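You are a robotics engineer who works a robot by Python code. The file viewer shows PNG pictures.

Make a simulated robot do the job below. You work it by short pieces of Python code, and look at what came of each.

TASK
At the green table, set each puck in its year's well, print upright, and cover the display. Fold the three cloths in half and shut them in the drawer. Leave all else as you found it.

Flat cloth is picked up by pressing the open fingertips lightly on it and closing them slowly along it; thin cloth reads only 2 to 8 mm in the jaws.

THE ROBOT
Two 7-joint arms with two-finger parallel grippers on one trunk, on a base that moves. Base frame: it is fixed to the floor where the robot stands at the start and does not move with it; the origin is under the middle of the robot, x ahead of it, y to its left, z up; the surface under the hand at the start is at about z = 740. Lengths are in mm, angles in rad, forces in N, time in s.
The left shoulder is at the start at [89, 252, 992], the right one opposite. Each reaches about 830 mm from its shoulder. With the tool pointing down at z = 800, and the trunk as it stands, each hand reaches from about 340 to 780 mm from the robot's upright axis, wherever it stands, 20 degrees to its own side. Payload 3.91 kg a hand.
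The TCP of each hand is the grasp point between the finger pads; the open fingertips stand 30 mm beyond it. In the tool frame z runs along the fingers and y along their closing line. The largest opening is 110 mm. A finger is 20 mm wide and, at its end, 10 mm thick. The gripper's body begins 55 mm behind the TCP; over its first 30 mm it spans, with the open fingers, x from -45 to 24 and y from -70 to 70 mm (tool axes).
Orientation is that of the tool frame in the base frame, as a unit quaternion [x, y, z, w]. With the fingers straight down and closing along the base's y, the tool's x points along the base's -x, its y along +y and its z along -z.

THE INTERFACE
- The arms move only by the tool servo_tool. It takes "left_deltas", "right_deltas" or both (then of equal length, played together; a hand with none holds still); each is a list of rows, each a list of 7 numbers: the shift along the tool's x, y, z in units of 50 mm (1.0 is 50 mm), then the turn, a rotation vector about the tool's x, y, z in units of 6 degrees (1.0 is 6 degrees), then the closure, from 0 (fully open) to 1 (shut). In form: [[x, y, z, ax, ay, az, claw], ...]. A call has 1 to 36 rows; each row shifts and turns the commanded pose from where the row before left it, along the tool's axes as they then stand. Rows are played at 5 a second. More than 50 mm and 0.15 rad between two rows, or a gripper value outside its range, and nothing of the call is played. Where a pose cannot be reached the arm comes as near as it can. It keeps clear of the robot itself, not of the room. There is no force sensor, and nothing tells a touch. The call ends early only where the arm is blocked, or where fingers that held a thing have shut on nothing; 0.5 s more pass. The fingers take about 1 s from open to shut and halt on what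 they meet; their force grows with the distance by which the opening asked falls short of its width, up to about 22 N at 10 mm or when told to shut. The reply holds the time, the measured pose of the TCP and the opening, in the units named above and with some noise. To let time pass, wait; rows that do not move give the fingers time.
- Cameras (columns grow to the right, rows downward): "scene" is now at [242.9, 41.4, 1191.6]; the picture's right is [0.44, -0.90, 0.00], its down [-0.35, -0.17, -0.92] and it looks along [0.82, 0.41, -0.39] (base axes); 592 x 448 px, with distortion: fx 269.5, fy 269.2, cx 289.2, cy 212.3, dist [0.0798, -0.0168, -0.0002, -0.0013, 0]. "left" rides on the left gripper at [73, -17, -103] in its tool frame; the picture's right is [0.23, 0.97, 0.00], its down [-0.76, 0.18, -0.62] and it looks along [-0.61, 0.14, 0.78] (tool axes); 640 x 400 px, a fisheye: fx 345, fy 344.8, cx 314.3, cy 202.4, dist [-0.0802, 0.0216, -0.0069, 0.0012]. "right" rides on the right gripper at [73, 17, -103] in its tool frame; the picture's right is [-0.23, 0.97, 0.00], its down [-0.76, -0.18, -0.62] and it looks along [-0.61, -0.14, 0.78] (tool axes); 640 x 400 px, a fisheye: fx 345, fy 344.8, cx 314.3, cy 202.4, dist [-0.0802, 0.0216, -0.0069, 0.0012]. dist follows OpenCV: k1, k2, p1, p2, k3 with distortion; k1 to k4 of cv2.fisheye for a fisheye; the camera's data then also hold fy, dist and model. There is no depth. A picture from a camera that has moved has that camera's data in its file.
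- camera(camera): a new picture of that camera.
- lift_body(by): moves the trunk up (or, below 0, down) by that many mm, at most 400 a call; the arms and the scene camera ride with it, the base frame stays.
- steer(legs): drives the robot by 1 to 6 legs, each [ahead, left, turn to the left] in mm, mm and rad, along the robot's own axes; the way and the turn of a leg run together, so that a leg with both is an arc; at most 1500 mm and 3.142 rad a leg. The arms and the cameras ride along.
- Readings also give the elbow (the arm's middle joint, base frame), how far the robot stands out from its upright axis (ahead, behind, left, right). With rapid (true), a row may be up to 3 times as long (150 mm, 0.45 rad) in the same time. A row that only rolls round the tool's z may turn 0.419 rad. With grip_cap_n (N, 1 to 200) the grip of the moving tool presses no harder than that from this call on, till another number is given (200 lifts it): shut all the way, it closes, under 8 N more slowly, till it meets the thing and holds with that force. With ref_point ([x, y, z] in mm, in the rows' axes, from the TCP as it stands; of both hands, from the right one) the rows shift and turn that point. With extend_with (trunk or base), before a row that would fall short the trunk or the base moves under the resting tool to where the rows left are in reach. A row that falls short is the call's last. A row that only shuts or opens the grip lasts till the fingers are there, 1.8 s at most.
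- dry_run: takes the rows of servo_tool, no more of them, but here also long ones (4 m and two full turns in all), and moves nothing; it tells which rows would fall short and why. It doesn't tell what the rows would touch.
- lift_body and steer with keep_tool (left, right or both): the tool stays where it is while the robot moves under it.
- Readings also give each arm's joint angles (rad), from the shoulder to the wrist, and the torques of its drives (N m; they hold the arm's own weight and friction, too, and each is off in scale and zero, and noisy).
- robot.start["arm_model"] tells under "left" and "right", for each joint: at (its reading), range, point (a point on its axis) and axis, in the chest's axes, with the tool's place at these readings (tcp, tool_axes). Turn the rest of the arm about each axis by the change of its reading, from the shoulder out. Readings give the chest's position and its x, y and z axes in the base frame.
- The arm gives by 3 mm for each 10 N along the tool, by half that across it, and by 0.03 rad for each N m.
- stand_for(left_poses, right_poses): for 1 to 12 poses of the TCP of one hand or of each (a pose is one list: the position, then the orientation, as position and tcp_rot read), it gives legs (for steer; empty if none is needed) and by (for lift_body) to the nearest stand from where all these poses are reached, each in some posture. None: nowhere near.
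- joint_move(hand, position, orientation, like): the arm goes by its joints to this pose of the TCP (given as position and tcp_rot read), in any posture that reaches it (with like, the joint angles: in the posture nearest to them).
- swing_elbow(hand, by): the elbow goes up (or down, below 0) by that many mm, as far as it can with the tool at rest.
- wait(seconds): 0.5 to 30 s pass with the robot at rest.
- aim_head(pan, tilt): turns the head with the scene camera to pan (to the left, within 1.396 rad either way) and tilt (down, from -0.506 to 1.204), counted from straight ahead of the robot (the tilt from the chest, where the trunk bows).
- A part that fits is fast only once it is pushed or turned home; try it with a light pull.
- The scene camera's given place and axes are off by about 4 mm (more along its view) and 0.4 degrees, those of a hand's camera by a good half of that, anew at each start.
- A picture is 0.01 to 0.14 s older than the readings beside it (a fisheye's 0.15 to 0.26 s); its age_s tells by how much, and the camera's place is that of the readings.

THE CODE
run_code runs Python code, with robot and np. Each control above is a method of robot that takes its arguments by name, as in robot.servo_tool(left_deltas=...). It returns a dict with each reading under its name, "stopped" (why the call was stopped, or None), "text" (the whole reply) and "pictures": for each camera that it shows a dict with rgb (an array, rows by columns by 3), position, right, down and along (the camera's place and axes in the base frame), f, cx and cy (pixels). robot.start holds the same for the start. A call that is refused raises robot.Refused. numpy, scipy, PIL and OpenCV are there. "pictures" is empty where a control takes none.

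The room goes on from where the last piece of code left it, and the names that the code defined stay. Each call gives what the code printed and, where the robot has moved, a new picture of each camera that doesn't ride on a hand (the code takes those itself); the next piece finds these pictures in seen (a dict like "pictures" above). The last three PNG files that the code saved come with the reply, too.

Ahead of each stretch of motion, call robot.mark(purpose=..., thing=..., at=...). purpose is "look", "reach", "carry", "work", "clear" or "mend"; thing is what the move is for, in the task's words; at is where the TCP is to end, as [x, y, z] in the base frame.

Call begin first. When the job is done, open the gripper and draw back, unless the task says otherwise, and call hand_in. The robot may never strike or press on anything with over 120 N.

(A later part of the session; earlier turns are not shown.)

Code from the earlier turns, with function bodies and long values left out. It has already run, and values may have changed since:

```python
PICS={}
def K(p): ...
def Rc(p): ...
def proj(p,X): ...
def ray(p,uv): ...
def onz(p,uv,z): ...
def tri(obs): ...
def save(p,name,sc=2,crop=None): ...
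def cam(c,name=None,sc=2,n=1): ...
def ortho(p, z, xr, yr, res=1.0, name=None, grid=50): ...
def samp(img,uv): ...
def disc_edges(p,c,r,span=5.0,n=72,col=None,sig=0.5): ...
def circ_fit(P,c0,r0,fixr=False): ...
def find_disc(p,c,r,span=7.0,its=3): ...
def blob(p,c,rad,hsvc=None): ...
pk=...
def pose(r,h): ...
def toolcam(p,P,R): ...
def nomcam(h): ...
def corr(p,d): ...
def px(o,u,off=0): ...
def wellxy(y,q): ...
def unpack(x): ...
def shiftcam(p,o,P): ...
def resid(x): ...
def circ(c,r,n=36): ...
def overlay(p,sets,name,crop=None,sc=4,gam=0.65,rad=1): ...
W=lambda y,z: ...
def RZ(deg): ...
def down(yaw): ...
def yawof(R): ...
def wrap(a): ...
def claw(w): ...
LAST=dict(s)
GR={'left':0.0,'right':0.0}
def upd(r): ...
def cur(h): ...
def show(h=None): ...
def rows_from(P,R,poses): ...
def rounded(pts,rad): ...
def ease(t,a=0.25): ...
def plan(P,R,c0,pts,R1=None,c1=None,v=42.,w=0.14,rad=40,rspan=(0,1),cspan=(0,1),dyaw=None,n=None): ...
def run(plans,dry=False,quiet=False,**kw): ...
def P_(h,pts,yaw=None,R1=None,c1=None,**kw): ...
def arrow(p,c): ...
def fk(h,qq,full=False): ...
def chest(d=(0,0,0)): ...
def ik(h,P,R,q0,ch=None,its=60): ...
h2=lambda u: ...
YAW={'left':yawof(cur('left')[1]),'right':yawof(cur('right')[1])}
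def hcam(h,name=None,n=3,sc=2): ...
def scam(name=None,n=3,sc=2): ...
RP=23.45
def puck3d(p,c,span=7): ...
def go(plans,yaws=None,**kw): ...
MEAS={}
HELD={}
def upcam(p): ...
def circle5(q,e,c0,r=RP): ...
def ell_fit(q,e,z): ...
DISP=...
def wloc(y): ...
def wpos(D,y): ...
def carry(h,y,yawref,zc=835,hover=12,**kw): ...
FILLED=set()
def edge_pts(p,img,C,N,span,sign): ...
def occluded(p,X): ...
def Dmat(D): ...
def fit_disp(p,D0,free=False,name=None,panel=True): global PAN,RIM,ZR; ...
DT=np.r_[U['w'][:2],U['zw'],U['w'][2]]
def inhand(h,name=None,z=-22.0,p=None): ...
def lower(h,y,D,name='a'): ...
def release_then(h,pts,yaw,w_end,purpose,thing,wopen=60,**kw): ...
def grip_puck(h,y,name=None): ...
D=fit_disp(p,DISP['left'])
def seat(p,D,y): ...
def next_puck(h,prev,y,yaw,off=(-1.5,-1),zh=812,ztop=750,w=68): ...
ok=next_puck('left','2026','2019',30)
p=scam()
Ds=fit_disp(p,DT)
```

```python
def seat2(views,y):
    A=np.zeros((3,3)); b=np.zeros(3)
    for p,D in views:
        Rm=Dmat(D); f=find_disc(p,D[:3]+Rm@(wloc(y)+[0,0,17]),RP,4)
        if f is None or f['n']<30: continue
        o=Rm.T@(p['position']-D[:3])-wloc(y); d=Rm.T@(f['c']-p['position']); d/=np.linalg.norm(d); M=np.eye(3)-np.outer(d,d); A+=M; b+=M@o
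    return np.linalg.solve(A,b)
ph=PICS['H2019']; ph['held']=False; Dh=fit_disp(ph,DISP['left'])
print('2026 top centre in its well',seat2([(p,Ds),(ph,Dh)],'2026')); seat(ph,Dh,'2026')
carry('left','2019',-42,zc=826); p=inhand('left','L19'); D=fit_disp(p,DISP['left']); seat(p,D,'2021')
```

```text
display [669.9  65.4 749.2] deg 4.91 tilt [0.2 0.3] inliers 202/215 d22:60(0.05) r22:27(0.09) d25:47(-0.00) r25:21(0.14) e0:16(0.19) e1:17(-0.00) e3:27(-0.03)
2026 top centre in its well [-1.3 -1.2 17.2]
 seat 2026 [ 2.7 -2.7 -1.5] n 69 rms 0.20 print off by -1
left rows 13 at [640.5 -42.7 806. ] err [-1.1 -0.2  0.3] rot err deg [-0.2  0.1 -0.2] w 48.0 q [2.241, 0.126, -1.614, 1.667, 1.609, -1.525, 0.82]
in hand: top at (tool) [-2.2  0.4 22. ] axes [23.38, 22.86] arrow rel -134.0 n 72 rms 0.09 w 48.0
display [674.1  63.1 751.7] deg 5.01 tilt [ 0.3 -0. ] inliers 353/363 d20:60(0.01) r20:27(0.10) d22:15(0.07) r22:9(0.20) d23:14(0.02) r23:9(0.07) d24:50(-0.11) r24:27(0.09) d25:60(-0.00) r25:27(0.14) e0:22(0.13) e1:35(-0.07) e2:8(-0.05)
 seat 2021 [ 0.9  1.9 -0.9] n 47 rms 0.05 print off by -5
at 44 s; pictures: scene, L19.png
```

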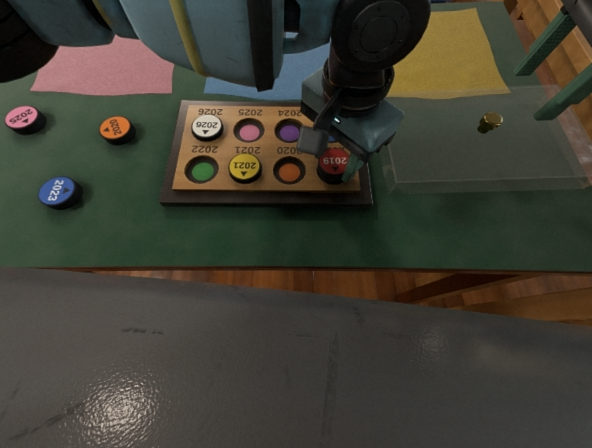

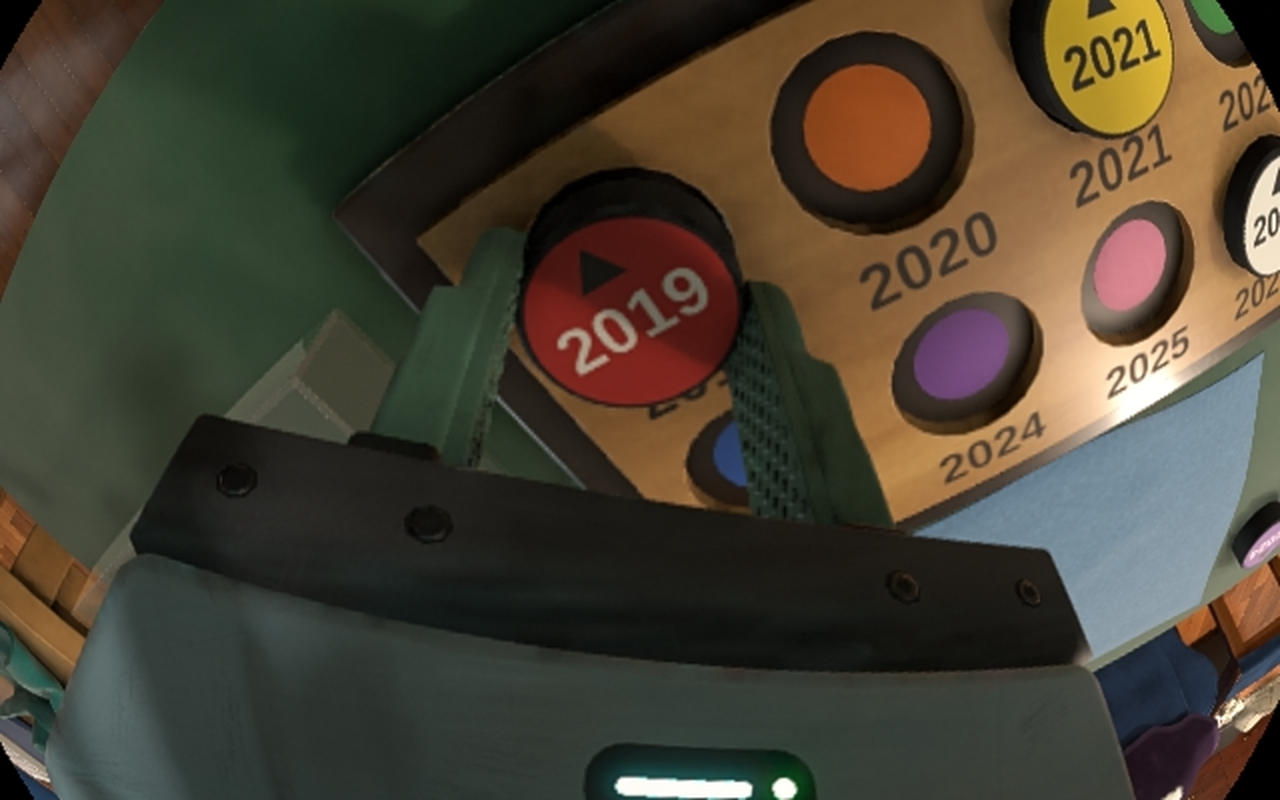

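```python
def lower(h,y,D,name='a'):
    c,a=HELD[h]; yaw=YAW[h]+wrap(np.degrees(D[3])+180-a-YAW[h]); R=down(yaw)
    T=D[:3]+Dmat(D)@wloc(y)+[0,0,16.7]-R@c; P,Rn=cur(h); print('shift',T-P,'turn %.1f'%(yaw-YAW[h]))
    ps=[(T+[0,0,dz],R,GR[h]) for dz in (min(14,P[2]-T[2]-2),9.5,6,2.5,0)]
    robot.mark(purpose='carry',thing=y+' puck',at=[round(float(v)) for v in T])
    go({h:ps},{h:yaw}); DISP[h]=D[:4].copy()
    p=inhand(h,name); D2=fit_disp(p,D); P,R=cur(h)
    off=P+R@HELD[h][0]-(D2[:3]+Dmat(D2)@wloc(y)+[0,0,16]); print('puck top off its seat',off)
    return np.hypot(*off[:2])<1.8 and off[2]<3.0
if lower('left','2019',D):
    if next_puck('left','2019','2020',-38): grip_puck('left','2020','b')
```

```text
shift [  1.   -1.2 -16.3] turn 0.2
left rows 5 at [641.4 -43.7 791.1] err [-0.1  0.2  1.4] rot err deg [ 0.3 -0.5 -0.2] w 48.0 q [2.22, 0.117, -1.634, 1.662, 1.578, -1.513, 0.826]
in hand: top at (tool) [-3.   0.4 22. ] axes [21.52, 22.8] arrow rel -131.0 n 72 rms 0.47 w 48.0
display [674.5  64.  751.4] deg 4.99 tilt [ 0.4 -0. ] inliers 293/313 d20:60(-0.00) r20:27(0.08) d22:6(0.41) r22:11(0.12) d23:5(0.07) r23:5(0.08) d24:38(-0.08) r24:27(0.10) d25:54(-0.03) r25:27(0.19) e0:20(0.17) e1:26(-0.11) e2:7(-0.09)
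puck top off its seat [ 0.3 -1.1  2.6]
left rows 13 at [692.9 329.6 810.9] err [-1.9  0.4 -1.1] rot err deg [-0.3  0.3  0.1] w 65.9 q [2.25, 1.061, -1.609, 1.85, 1.602, -1.571, 0.127]
2020 [693.4 329.  750.3] n 72 rms 0.07 arrow 123.0 0.64
left rows 6 at [693.9 329.2 772.4] err [0.5 0.2 0.1] rot err deg [-0.  -0.1 -0.1] w 48.4 q [2.204, 1.056, -1.665, 1.848, 1.546, -1.478, 0.133]
in hand: top at (tool) [-0.4  0.4 22. ] axes [23.32, 22.87] arrow rel 161.0 n 72 rms 0.07 w 48.4
at 51 s; pictures: scene, a.png, H2020.png, b.png
```

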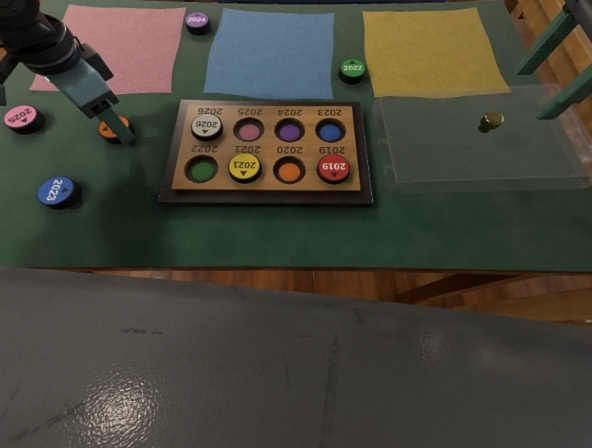

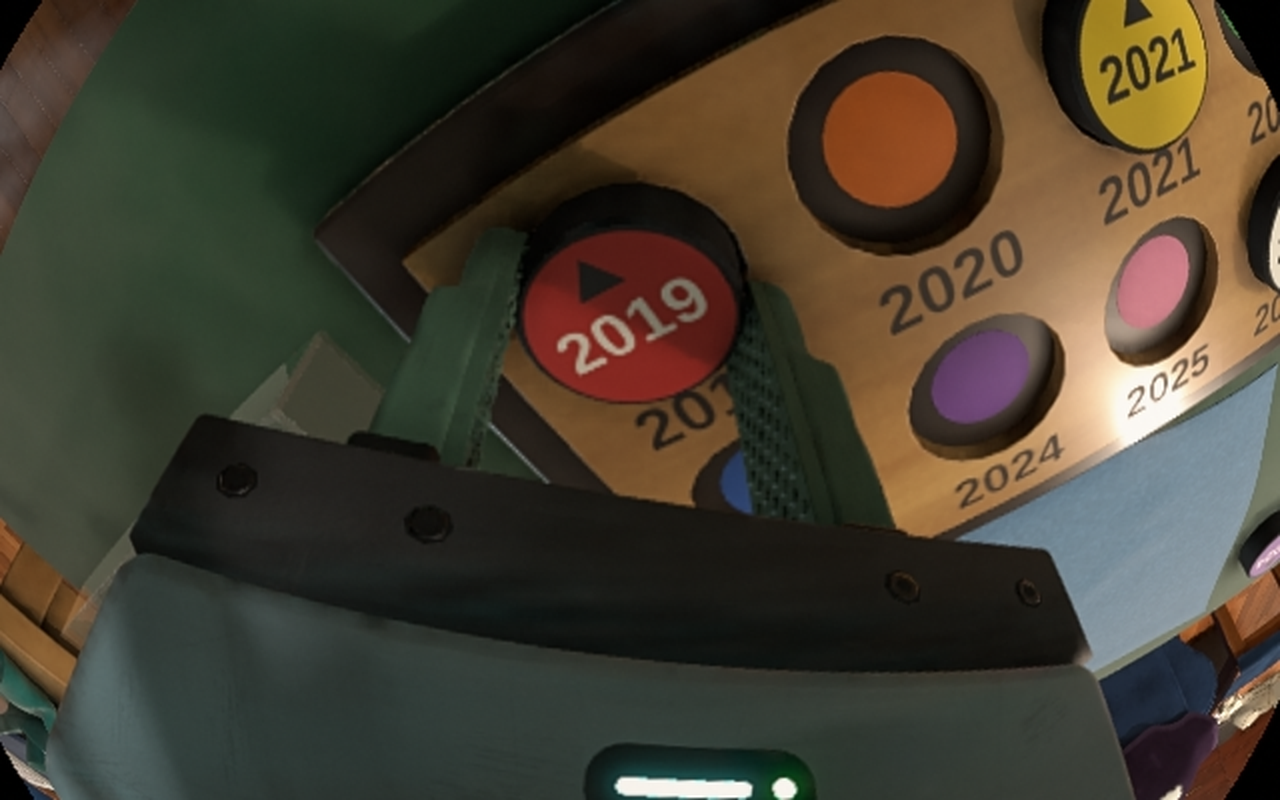

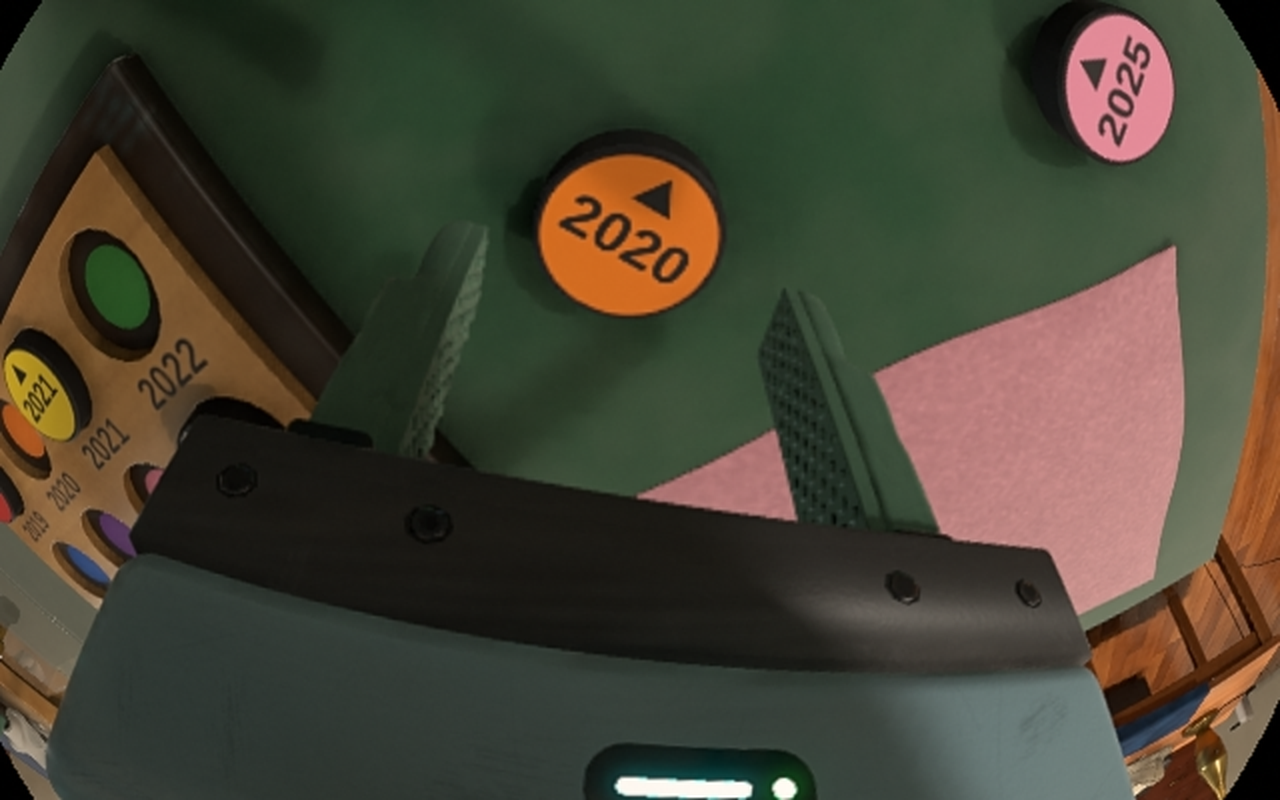

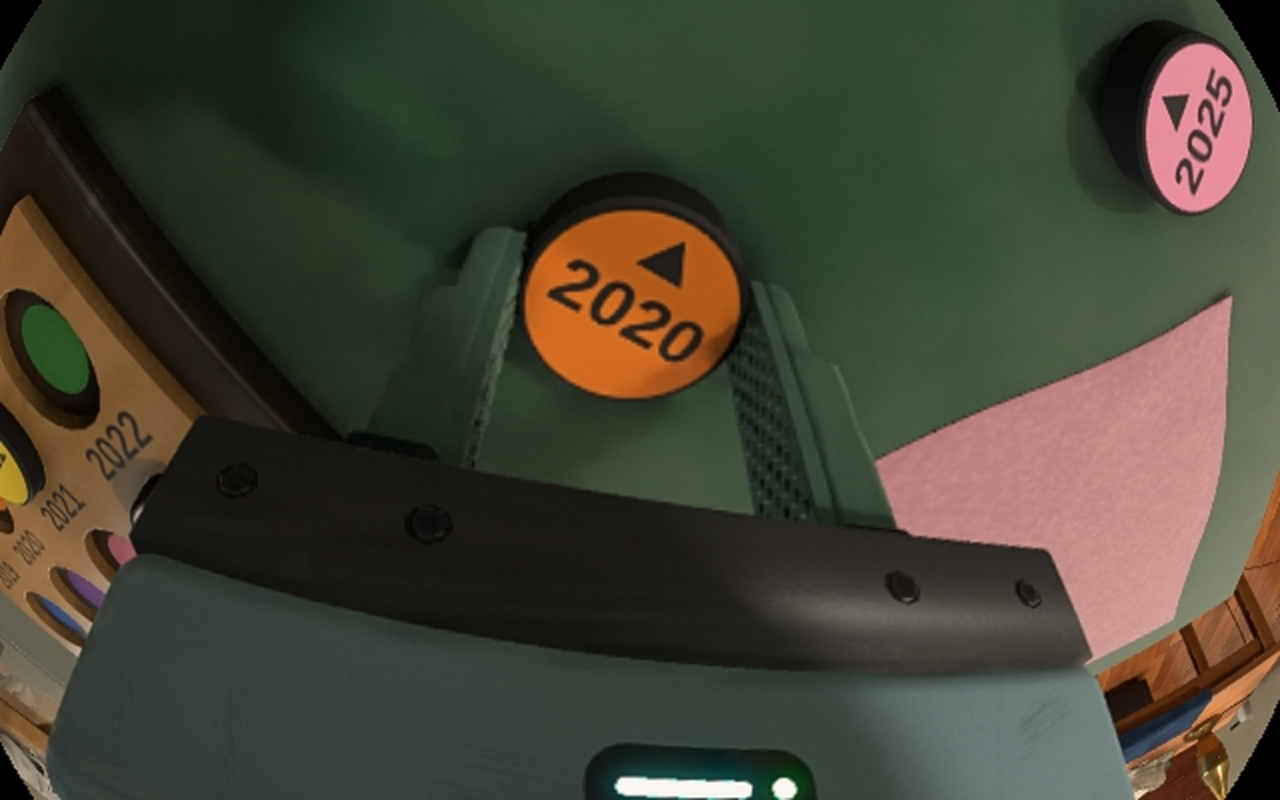

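```python
p=scam(n=6); Ds=fit_disp(p,DT); Rm=Dmat(Ds)
overlay(p,[Ds[:3]+np.vstack([circ(wloc(y)+[0,0,17],RP) for y in FILLED])@Rm.T],'a',(170,95,370,205),7,0.7)
for y in FILLED:
    c0=Ds[:3]+Rm@(wloc(y)+[0,0,17]); f=find_disc(p,c0,RP,4); e=disc_edges(p,f['c'],RP,3); x,rms=circle5(p,e,f['c'],23.2); print(y,Rm.T@(f['c']-c0),round(f['r'],2),'tilt',np.degrees(x[3:]),round(rms,2))
pr=hcam('right','b')
```

```text
display [674.1  63.9 756.6] deg 5.15 tilt [-0.2  0.1] inliers 568/582 d20:60(0.09) r20:27(0.08) d22:20(0.08) r22:27(-0.04) d23:60(0.08) r23:27(-0.02) d24:56(-0.19) r24:27(-0.03) d25:60(-0.05) r25:27(0.02) e0:71(0.05) e1:47(0.05) e2:40(-0.03) e3:33(-0.17)
2021 [-0.4  0.4  0. ] 23.12 tilt [-0.8 -0.3] 0.16
2019 [-2.5  0.6 -0. ] 22.87 tilt [-0.1 -0.1] 0.32
2026 [-1.2 -1.1 -0. ] 23.03 tilt [-0.3  0. ] 0.28
at 51 s; pictures: a.png, b.png
```

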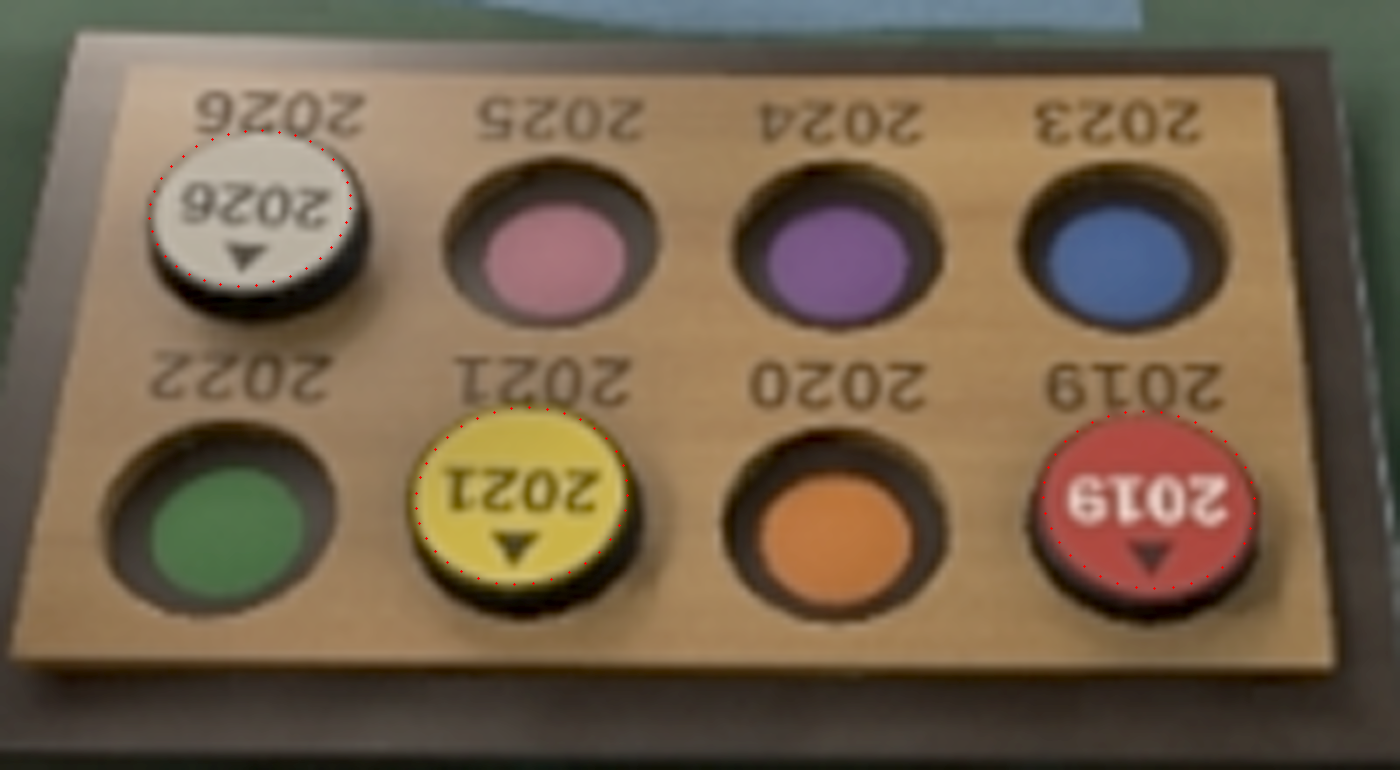

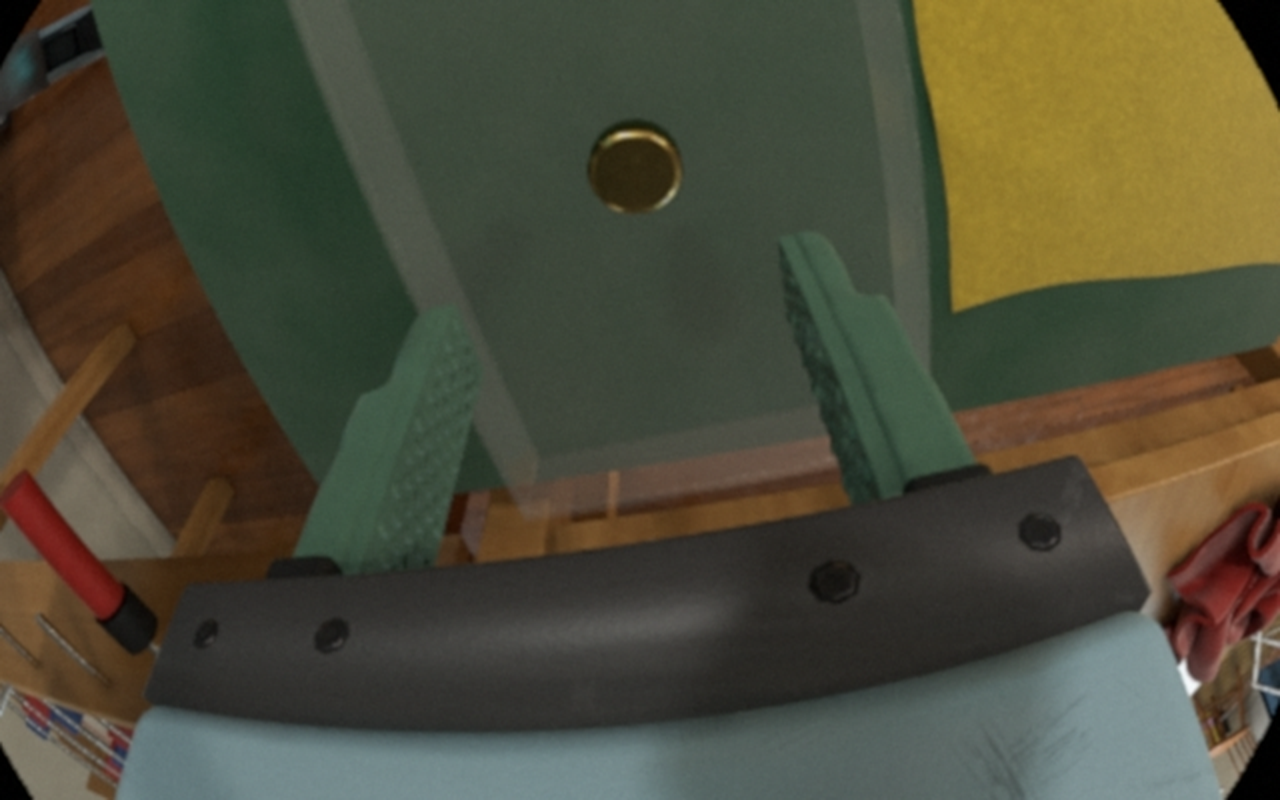

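```python
BIAS={'left':np.array([0.4,0,0]),'right':np.array([0,0,0.])}
def bring(h,y,yawref,zc=826,name='a'):
    H0=HELD[h]; HELD[h]=(H0[0]+BIAS[h],H0[1]); carry(h,y,yawref,zc=zc); p=inhand(h,name); H1=HELD[h]
    slip=np.linalg.norm(H1[0]-H0[0]); HELD[h]=(H0[0]+BIAS[h],H0[1]); D=fit_disp(p,DISP[h]); print('slip %.1f'%slip)
    return p,D,slip<1.5
p,D,ok=bring('left','2020',24)
for y in('2019','2021'):
    seat(p,D,y); print(y,seat2([(scam(),Ds),(p,D)],y))
```

```text
left rows 12 at [638.9  24.  806.2] err [ 1.5 -0.4 -1.5] rot err deg [0.3 0.2 0.2] w 48.0 q [2.274, 0.318, -1.639, 1.836, 1.627, -1.515, 1.939]
in hand: top at (tool) [ 0.5 -0.2 22. ] axes [23.12, 22.77] arrow rel 161.0 n 72 rms 0.08 w 48.0
display [673.7  64.4 750.8] deg 4.84 tilt [0.1 0.1] inliers 295/302 r20:18(0.12) d22:60(-0.04) r22:22(0.12) d23:60(-0.06) r23:19(-0.01) d24:1(-0.63) r24:14(0.10) r25:4(0.18) e0:59(0.09) e2:33(0.03) e3:12(-0.12)
slip 1.1
 seat 2019 [-0.1  0.1 -1.6] n 72 rms 0.04 print off by 0
2019 [ 0.9 -0.4 11.9]
 seat 2021 [ 0.9  2.3 -1.4] n 40 rms 0.04 print off by -1
2021 [-0.2  0.5 16.7]
at 54 s; pictures: scene, a.png
```

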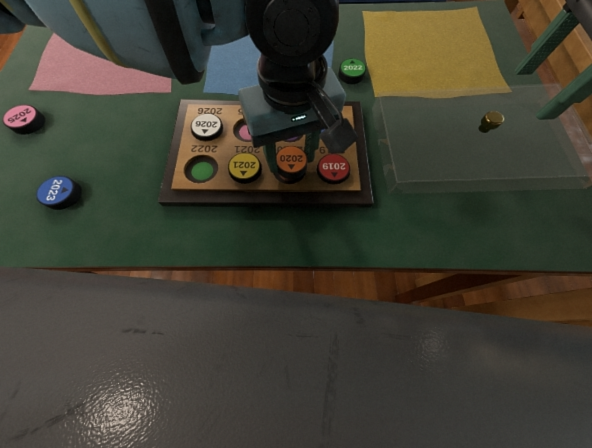

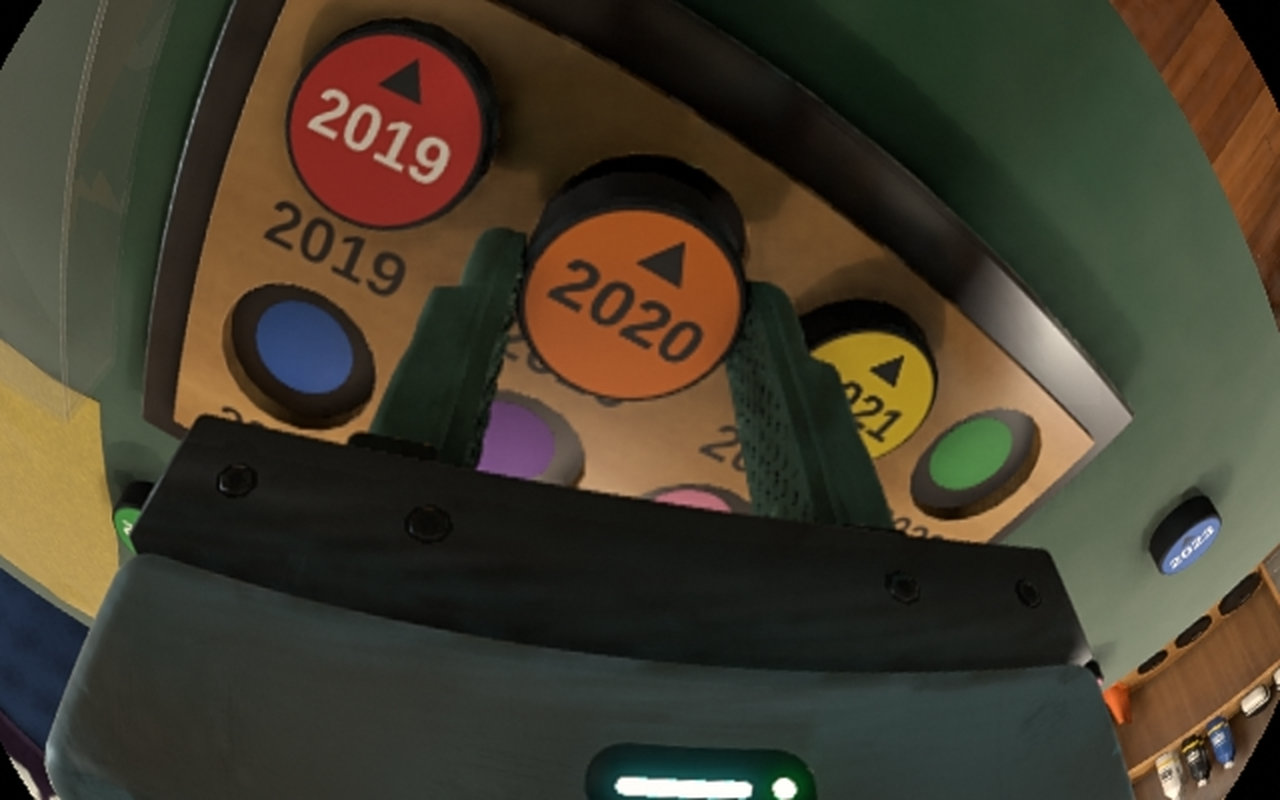

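```python
HELD['left']=(HELD['left'][0]+[0.2,0,0],HELD['left'][1]); BIAS['left']=np.array([0.6,0,0])
if lower('left','2020',D):
    if next_puck('left','2020','2023',42,off=(-3.5,0.5)): grip_puck('left','2023','b')
```

```text
shift [ -1.8   1.9 -16.7] turn -0.4
left rows 5 at [637.1  25.5 790.7] err [ 0.  -0.4  1.2] rot err deg [-0.1 -0.1  0.2] w 48.0 q [2.246, 0.326, -1.656, 1.854, 1.588, -1.491, 1.943]
in hand: top at (tool) [ 0.3  0.  22. ] axes [23.13, 22.77] arrow rel 161.0 n 72 rms 0.07 w 48.0
display [673.9  64.7 750.1] deg 4.88 tilt [0.2 0.1] inliers 241/245 d22:60(-0.01) r22:20(0.16) d23:43(-0.05) r23:19(0.01) r24:6(0.15) e0:60(0.11) e2:30(0.03) e3:7(-0.14)
puck top off its seat [-0.1 -1.1  2.7]
left rows 13 at [564.4 373.2 809.8] err [-0.5  1.3 -2.2] rot err deg [-0.3 -0.1 -0.3] w 65.9 q [2.251, 1.461, -1.6, 2.286, 1.59, -1.578, 1.555]
2023 [565.  374.2 750.1] n 72 rms 0.05 arrow -85.0 0.48
left rows 6 at [565.7 373.8 772.1] err [ 0.7 -0.4  0. ] rot err deg [ 0.1 -0.1  0. ] w 48.4 q [2.164, 1.452, -1.642, 2.279, 1.494, -1.494, 1.559]
in hand: top at (tool) [ 1.1  0.3 22. ] axes [23.49, 23.0] arrow rel -129.0 n 72 rms 0.05 w 48.4
at 62 s; pictures: scene, a.png, H2023.png, b.png
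```

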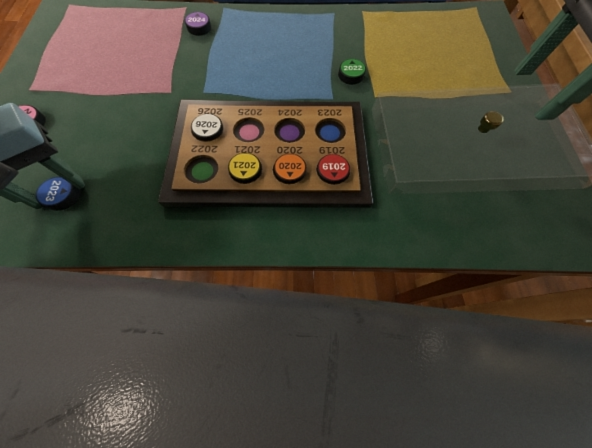

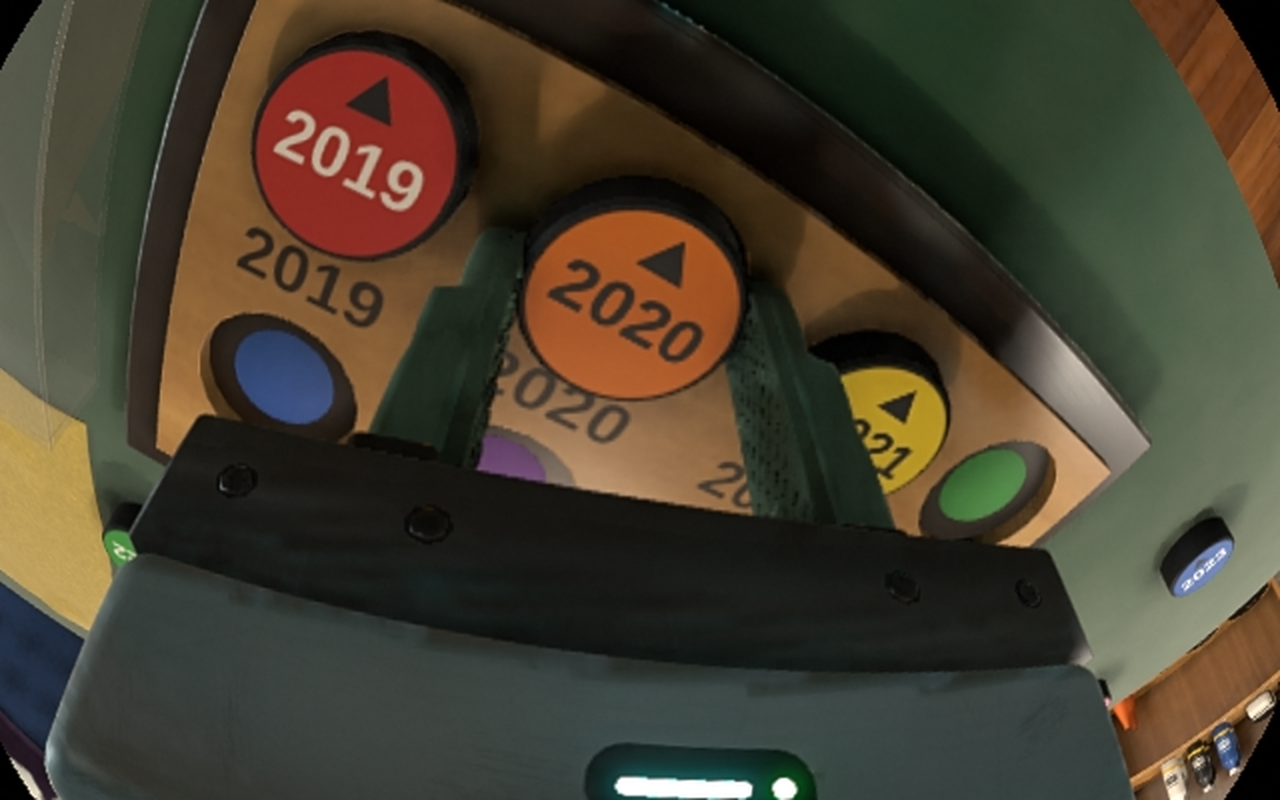

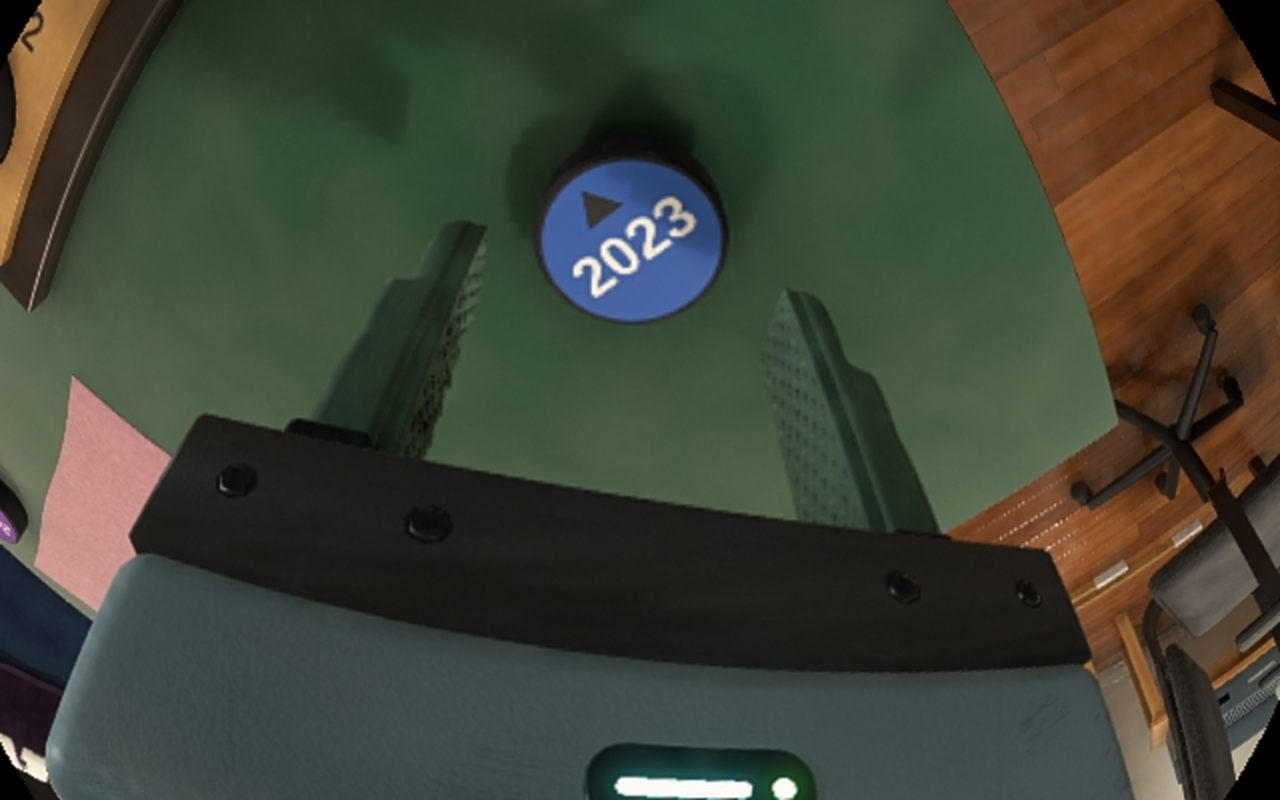

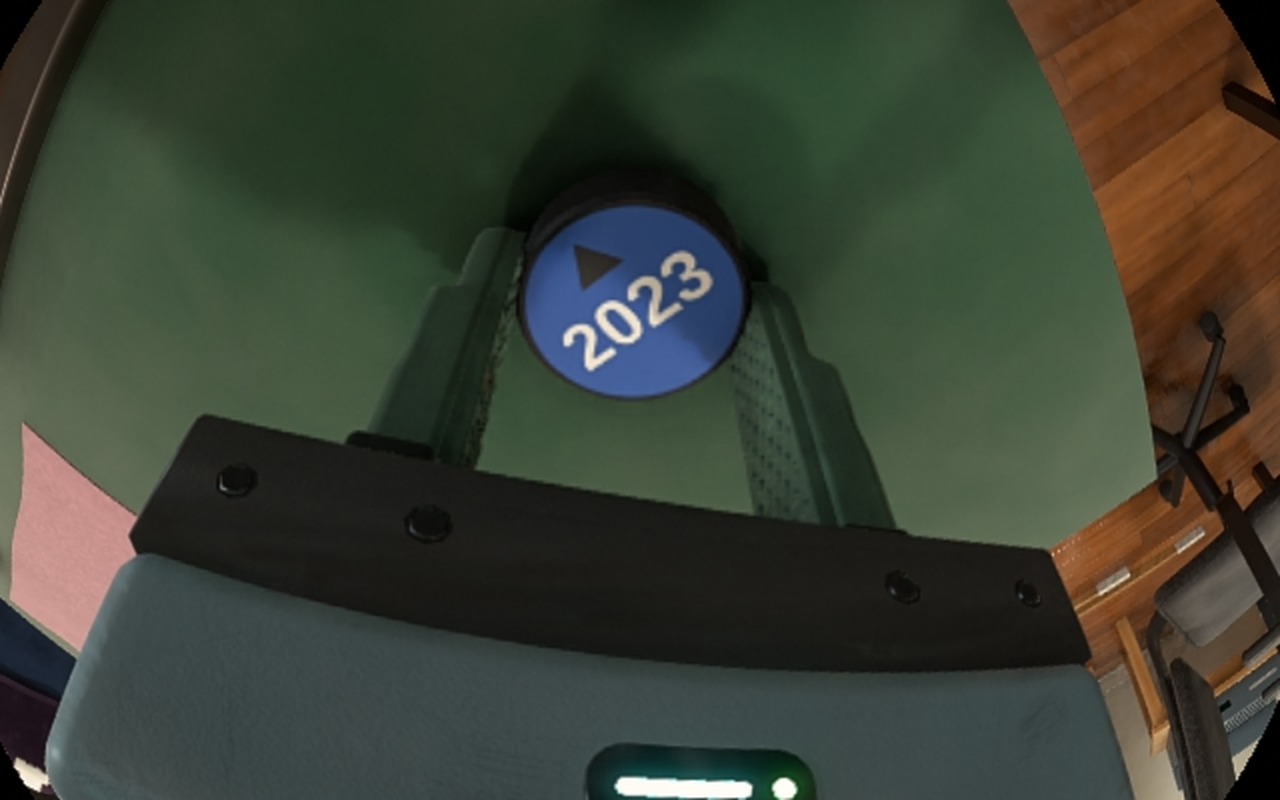

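```python
p,D,ok=bring('left','2023',-48,zc=828,name='L23')
for y in('2020','2019'): seat(p,D,y)
if ok and lower('left','2023',D):
    if next_puck('left','2023','2025',0,off=(-2.5,-1)): grip_puck('left','2025','b')
```

```text
left rows 17 at [725.3 -37.  806.1] err [ 1.9  1.2 -0.7] rot err deg [-0.1  0.2  0.4] w 48.0 q [2.234, 0.072, -1.609, 1.325, 1.614, -1.545, 0.454]
in hand: top at (tool) [ 0.7  0.7 22. ] axes [23.37, 22.94] arrow rel -128.0 n 72 rms 0.08 w 48.0
display [674.2  64.1 750.2] deg 4.85 tilt [0.2 0.2] inliers 205/205 r23:21(-0.00) d24:60(-0.03) r24:17(0.08) d25:22(-0.00) r25:10(-0.03) e0:1(0.37) e1:52(-0.06) e2:22(0.01)
slip 0.5
 seat 2020 not in view
 seat 2019 [-1.5 -0.5 -2. ] n 38 rms 0.04 print off by -66
shift [ -1.5  -1.5 -17.8] turn -0.4
left rows 5 at [723.7 -38.7 790.1] err [-0.1 -0.2  1.8] rot err deg [ 0.2 -0.2 -0. ] w 48.0 q [2.208, 0.066, -1.623, 1.328, 1.588, -1.524, 0.456]
in hand: top at (tool) [ 1.4  0.1 22. ] axes [23.19, 22.81] arrow rel -129.0 n 72 rms 0.18 w 48.0
display [674.3  64.6 751.4] deg 4.78 tilt [0.3 0.1] inliers 201/203 r23:12(0.12) d24:60(-0.05) r24:18(0.14) d25:25(-0.04) r25:11(-0.01) e0:2(0.40) e1:46(-0.06) e2:29(-0.02)
puck top off its seat [-0.1 -0.8  1.3]
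left rows 18 at [697.1 484.1 810.4] err [ 1.1  0.3 -1.6] rot err deg [-0.2  0.3 -0.3] w 65.9 q [2.217, 1.257, -1.581, 1.597, 1.581, -1.583, 0.333]
2025 [695.8 486.5 750. ] n 72 rms 0.07 arrow -126.0 0.64
left rows 6 at [695.7 486.2 771.6] err [-0.1 -0.3 -0.4] rot err deg [-0.  -0.5  0.1] w 48.4 q [2.215, 1.265, -1.681, 1.607, 1.569, -1.468, 0.339]
in hand: top at (tool) [ 0.1  0.1 22. ] axes [23.35, 22.99] arrow rel -126.0 n 72 rms 0.08 w 48.4
at 75 s; pictures: scene, a.png, H2025.png, b.png
```

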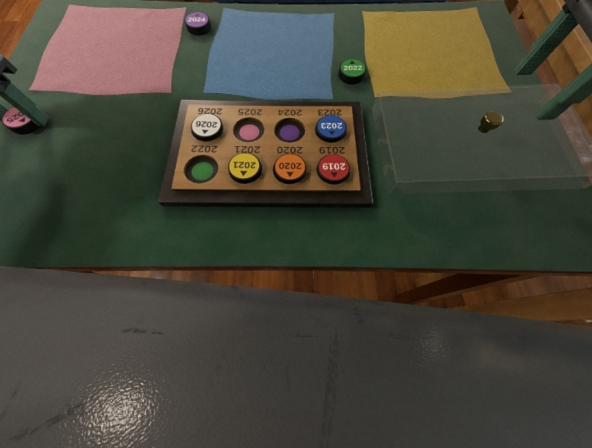

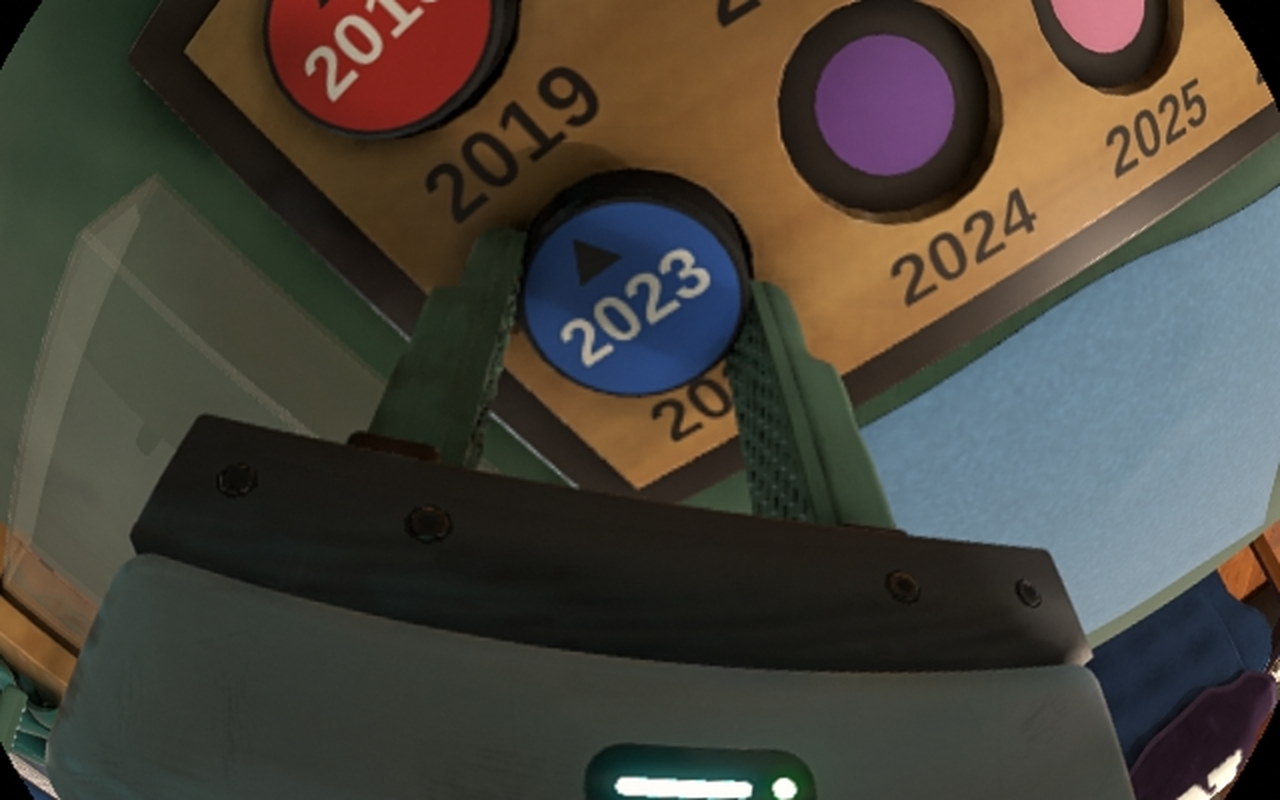

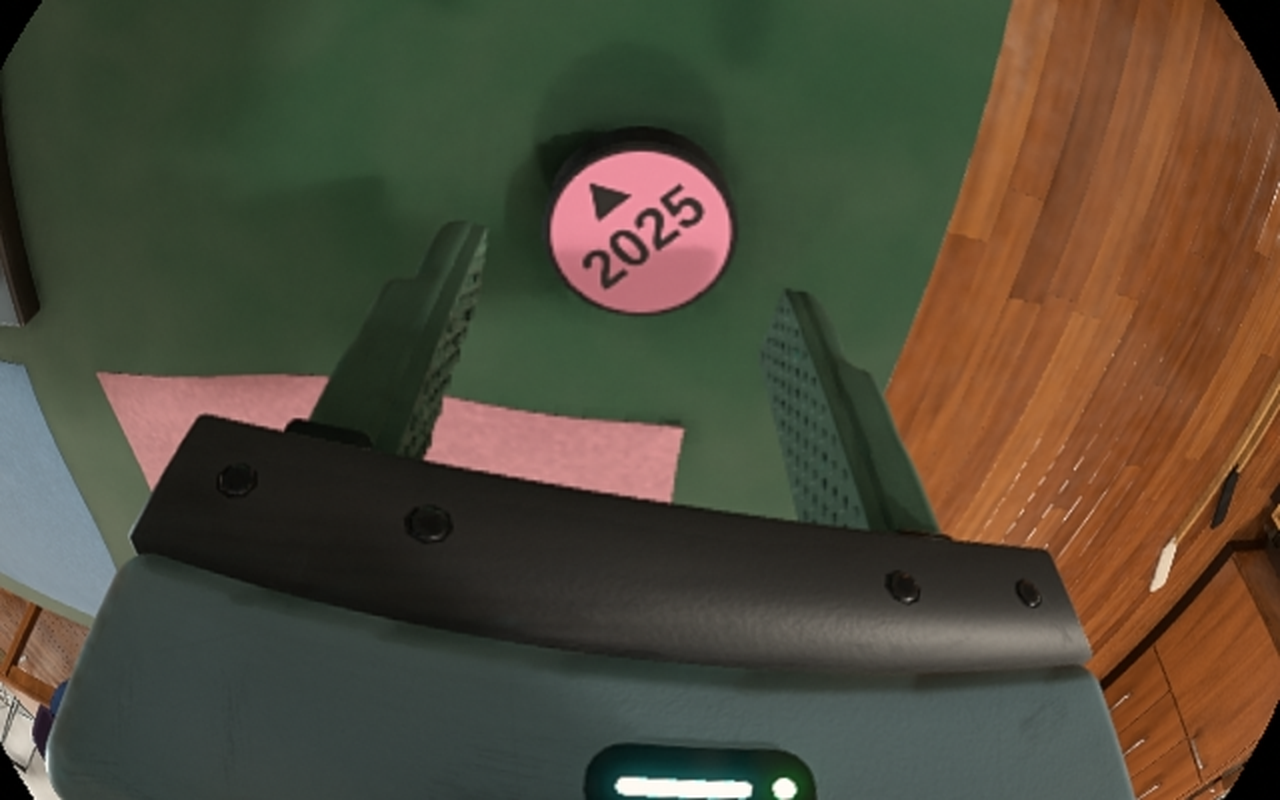

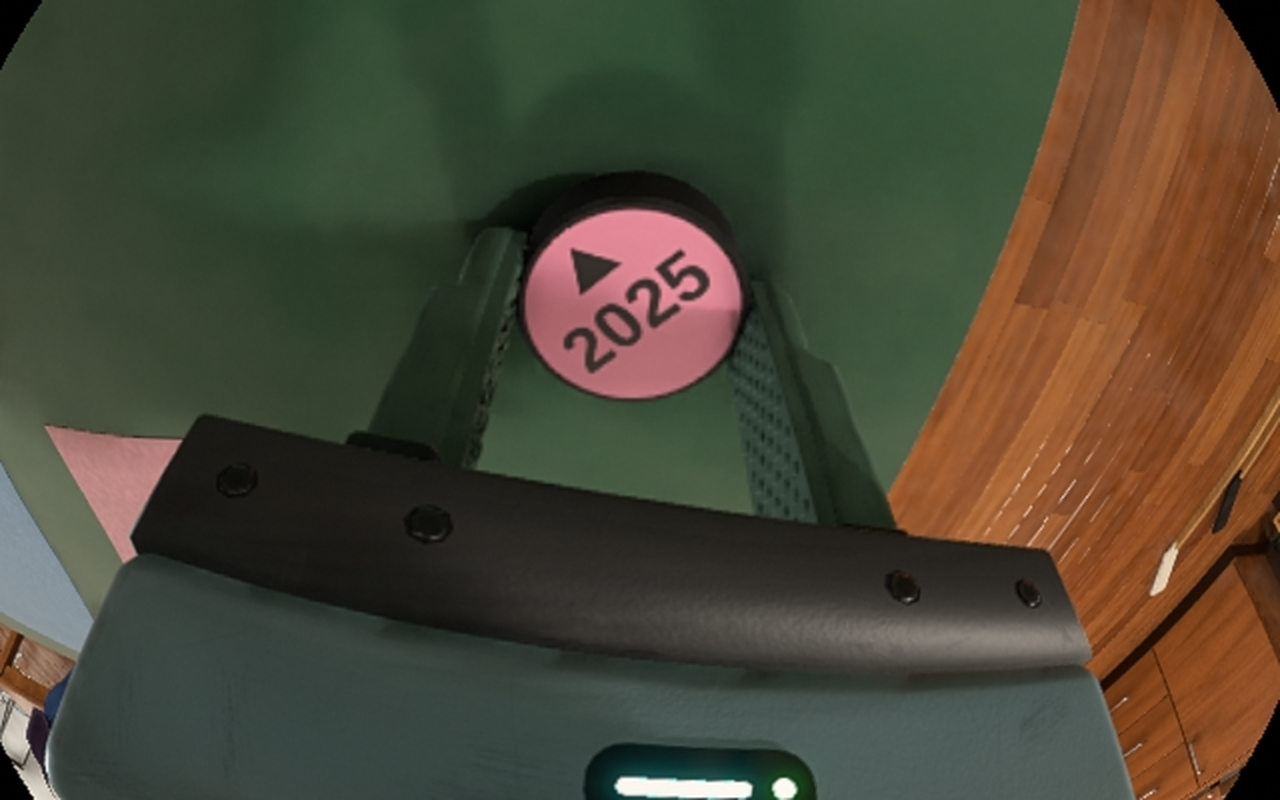

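```python
p,D,ok=bring('left','2025',-49,zc=826,name='L25')
for y in('2021','2026'): seat(p,D,y)
if ok: print(lower('left','2025',D))
for d in (100,110,120):
  for y0 in (-100,-110,70,80):
    o=[]
    for P,yy in (([988,255,772],y0),([718,33,790],y0-180*np.sign(y0))):
        q0=np.array(LAST['left_joint angles'])
        for f in (0.33,0.66,1): q0,ep,er,el=ik('left',P,down(-49+(yy+49)*f),q0,chest((d,0,0)))
        o.append('%5.0f %s e%.0f'%(yy,np.round(q0,2).tolist(),ep))
    print(d,*o)
```

```text
left rows 14 at [712.  101.  804.5] err [ 0.6 -0.8 -1.7] rot err deg [0.1 0.3 0.1] w 48.4 q [2.243, 0.476, -1.621, 1.688, 1.607, -1.539, 0.356]
in hand: top at (tool) [-0.1  0.8 22. ] axes [23.32, 22.98] arrow rel -126.0 n 72 rms 0.05 w 48.4
display [673.5  63.4 749.6] deg 4.93 tilt [ 0.1 -0.1] inliers 105/106 r24:5(0.05) r25:20(0.08) e0:38(0.01) e1:27(0.06) e2:5(-0.03) e3:11(-0.08)
slip 0.7
 seat 2021 [-0.4 -0.1 -0.5] n 42 rms 0.03 print off by 0
 seat 2026 [-0.3 -0.8  0.4] n 58 rms 0.06 print off by -2
shift [ -1.3   0.1 -16.1] turn -0.0
left rows 5 at [710.8 101.6 789.9] err [0.1 0.5 1.5] rot err deg [ 0.2 -0.2  0. ] w 48.0 q [2.218, 0.48, -1.632, 1.702, 1.574, -1.517, 0.367]
in hand: top at (tool) [-0.4  0.6 22. ] axes [23.37, 23.0] arrow rel -126.0 n 72 rms 0.06 w 48.0
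display [673.6  63.8 749.3] deg 4.88 tilt [0.2 0.1] inliers 85/85 r24:7(0.02) e0:39(-0.02) e1:23(-0.00) e2:4(0.00) e3:12(-0.02)
puck top off its seat [ 1.1 -0.4  2.5]
True
100  -100 [2.17, 0.34, -1.62, 0.71, 1.6, -1.51, -1.38] e0    80 [2.22, 0.36, -1.63, 1.93, 1.57, -1.52, 2.97] e0
100  -110 [2.17, 0.34, -1.62, 0.71, 1.6, -1.51, -1.56] e0    70 [2.22, 0.36, -1.63, 1.93, 1.57, -1.52, 2.8] e0
100    70 [2.17, 0.34, -1.64, 0.71, 1.61, -1.5, 1.58] e0  -110 [2.22, 0.36, -1.63, 1.93, 1.57, -1.52, -0.34] e0
100    80 [2.17, 0.34, -1.64, 0.71, 1.61, -1.5, 1.76] e0  -100 [2.22, 0.36, -1.63, 1.93, 1.57, -1.52, -0.17] e0
110  -100 [2.17, 0.4, -1.63, 0.82, 1.6, -1.5, -1.32] e0    80 [2.22, 0.36, -1.63, 1.97, 1.56, -1.52, 3.0] e0
110  -110 [2.17, 0.4, -1.62, 0.82, 1.6, -1.5, -1.5] e0    70 [2.22, 0.36, -1.63, 1.97, 1.56, -1.52, 2.83] e0
110    70 [2.18, 0.4, -1.64, 0.82, 1.61, -1.5, 1.64] e0  -110 [2.22, 0.36, -1.63, 1.97, 1.57, -1.51, -0.31] e0
110    80 [2.18, 0.4, -1.64, 0.82, 1.61, -1.5, 1.82] e0  -100 [2.22, 0.36, -1.63, 1.97, 1.57, -1.51, -0.14] e0
120  -100 [2.17, 0.44, -1.63, 0.91, 1.59, -1.5, -1.28] e0    80 [2.21, 0.36, -1.62, 2.0, 1.56, -1.53, 3.0] e0
120  -110 [2.17, 0.44, -1.63, 0.91, 1.59, -1.5, -1.45] e0    70 [2.22, 0.36, -1.63, 2.0, 1.56, -1.52, 2.86] e0
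120    70 [2.18, 0.44, -1.64, 0.91, 1.6, -1.5, 1.69] e0  -110 [2.22, 0.36, -1.63, 2.0, 1.57, -1.51, -0.28] e0
120    80 [2.18, 0.44, -1.64, 0.91, 1.6, -1.5, 1.87] e0  -100 [2.22, 0.36, -1.63, 2.0, 1.56, -1.51, -0.1] e0
at 80 s; pictures: scene, L25.png, a.png
```

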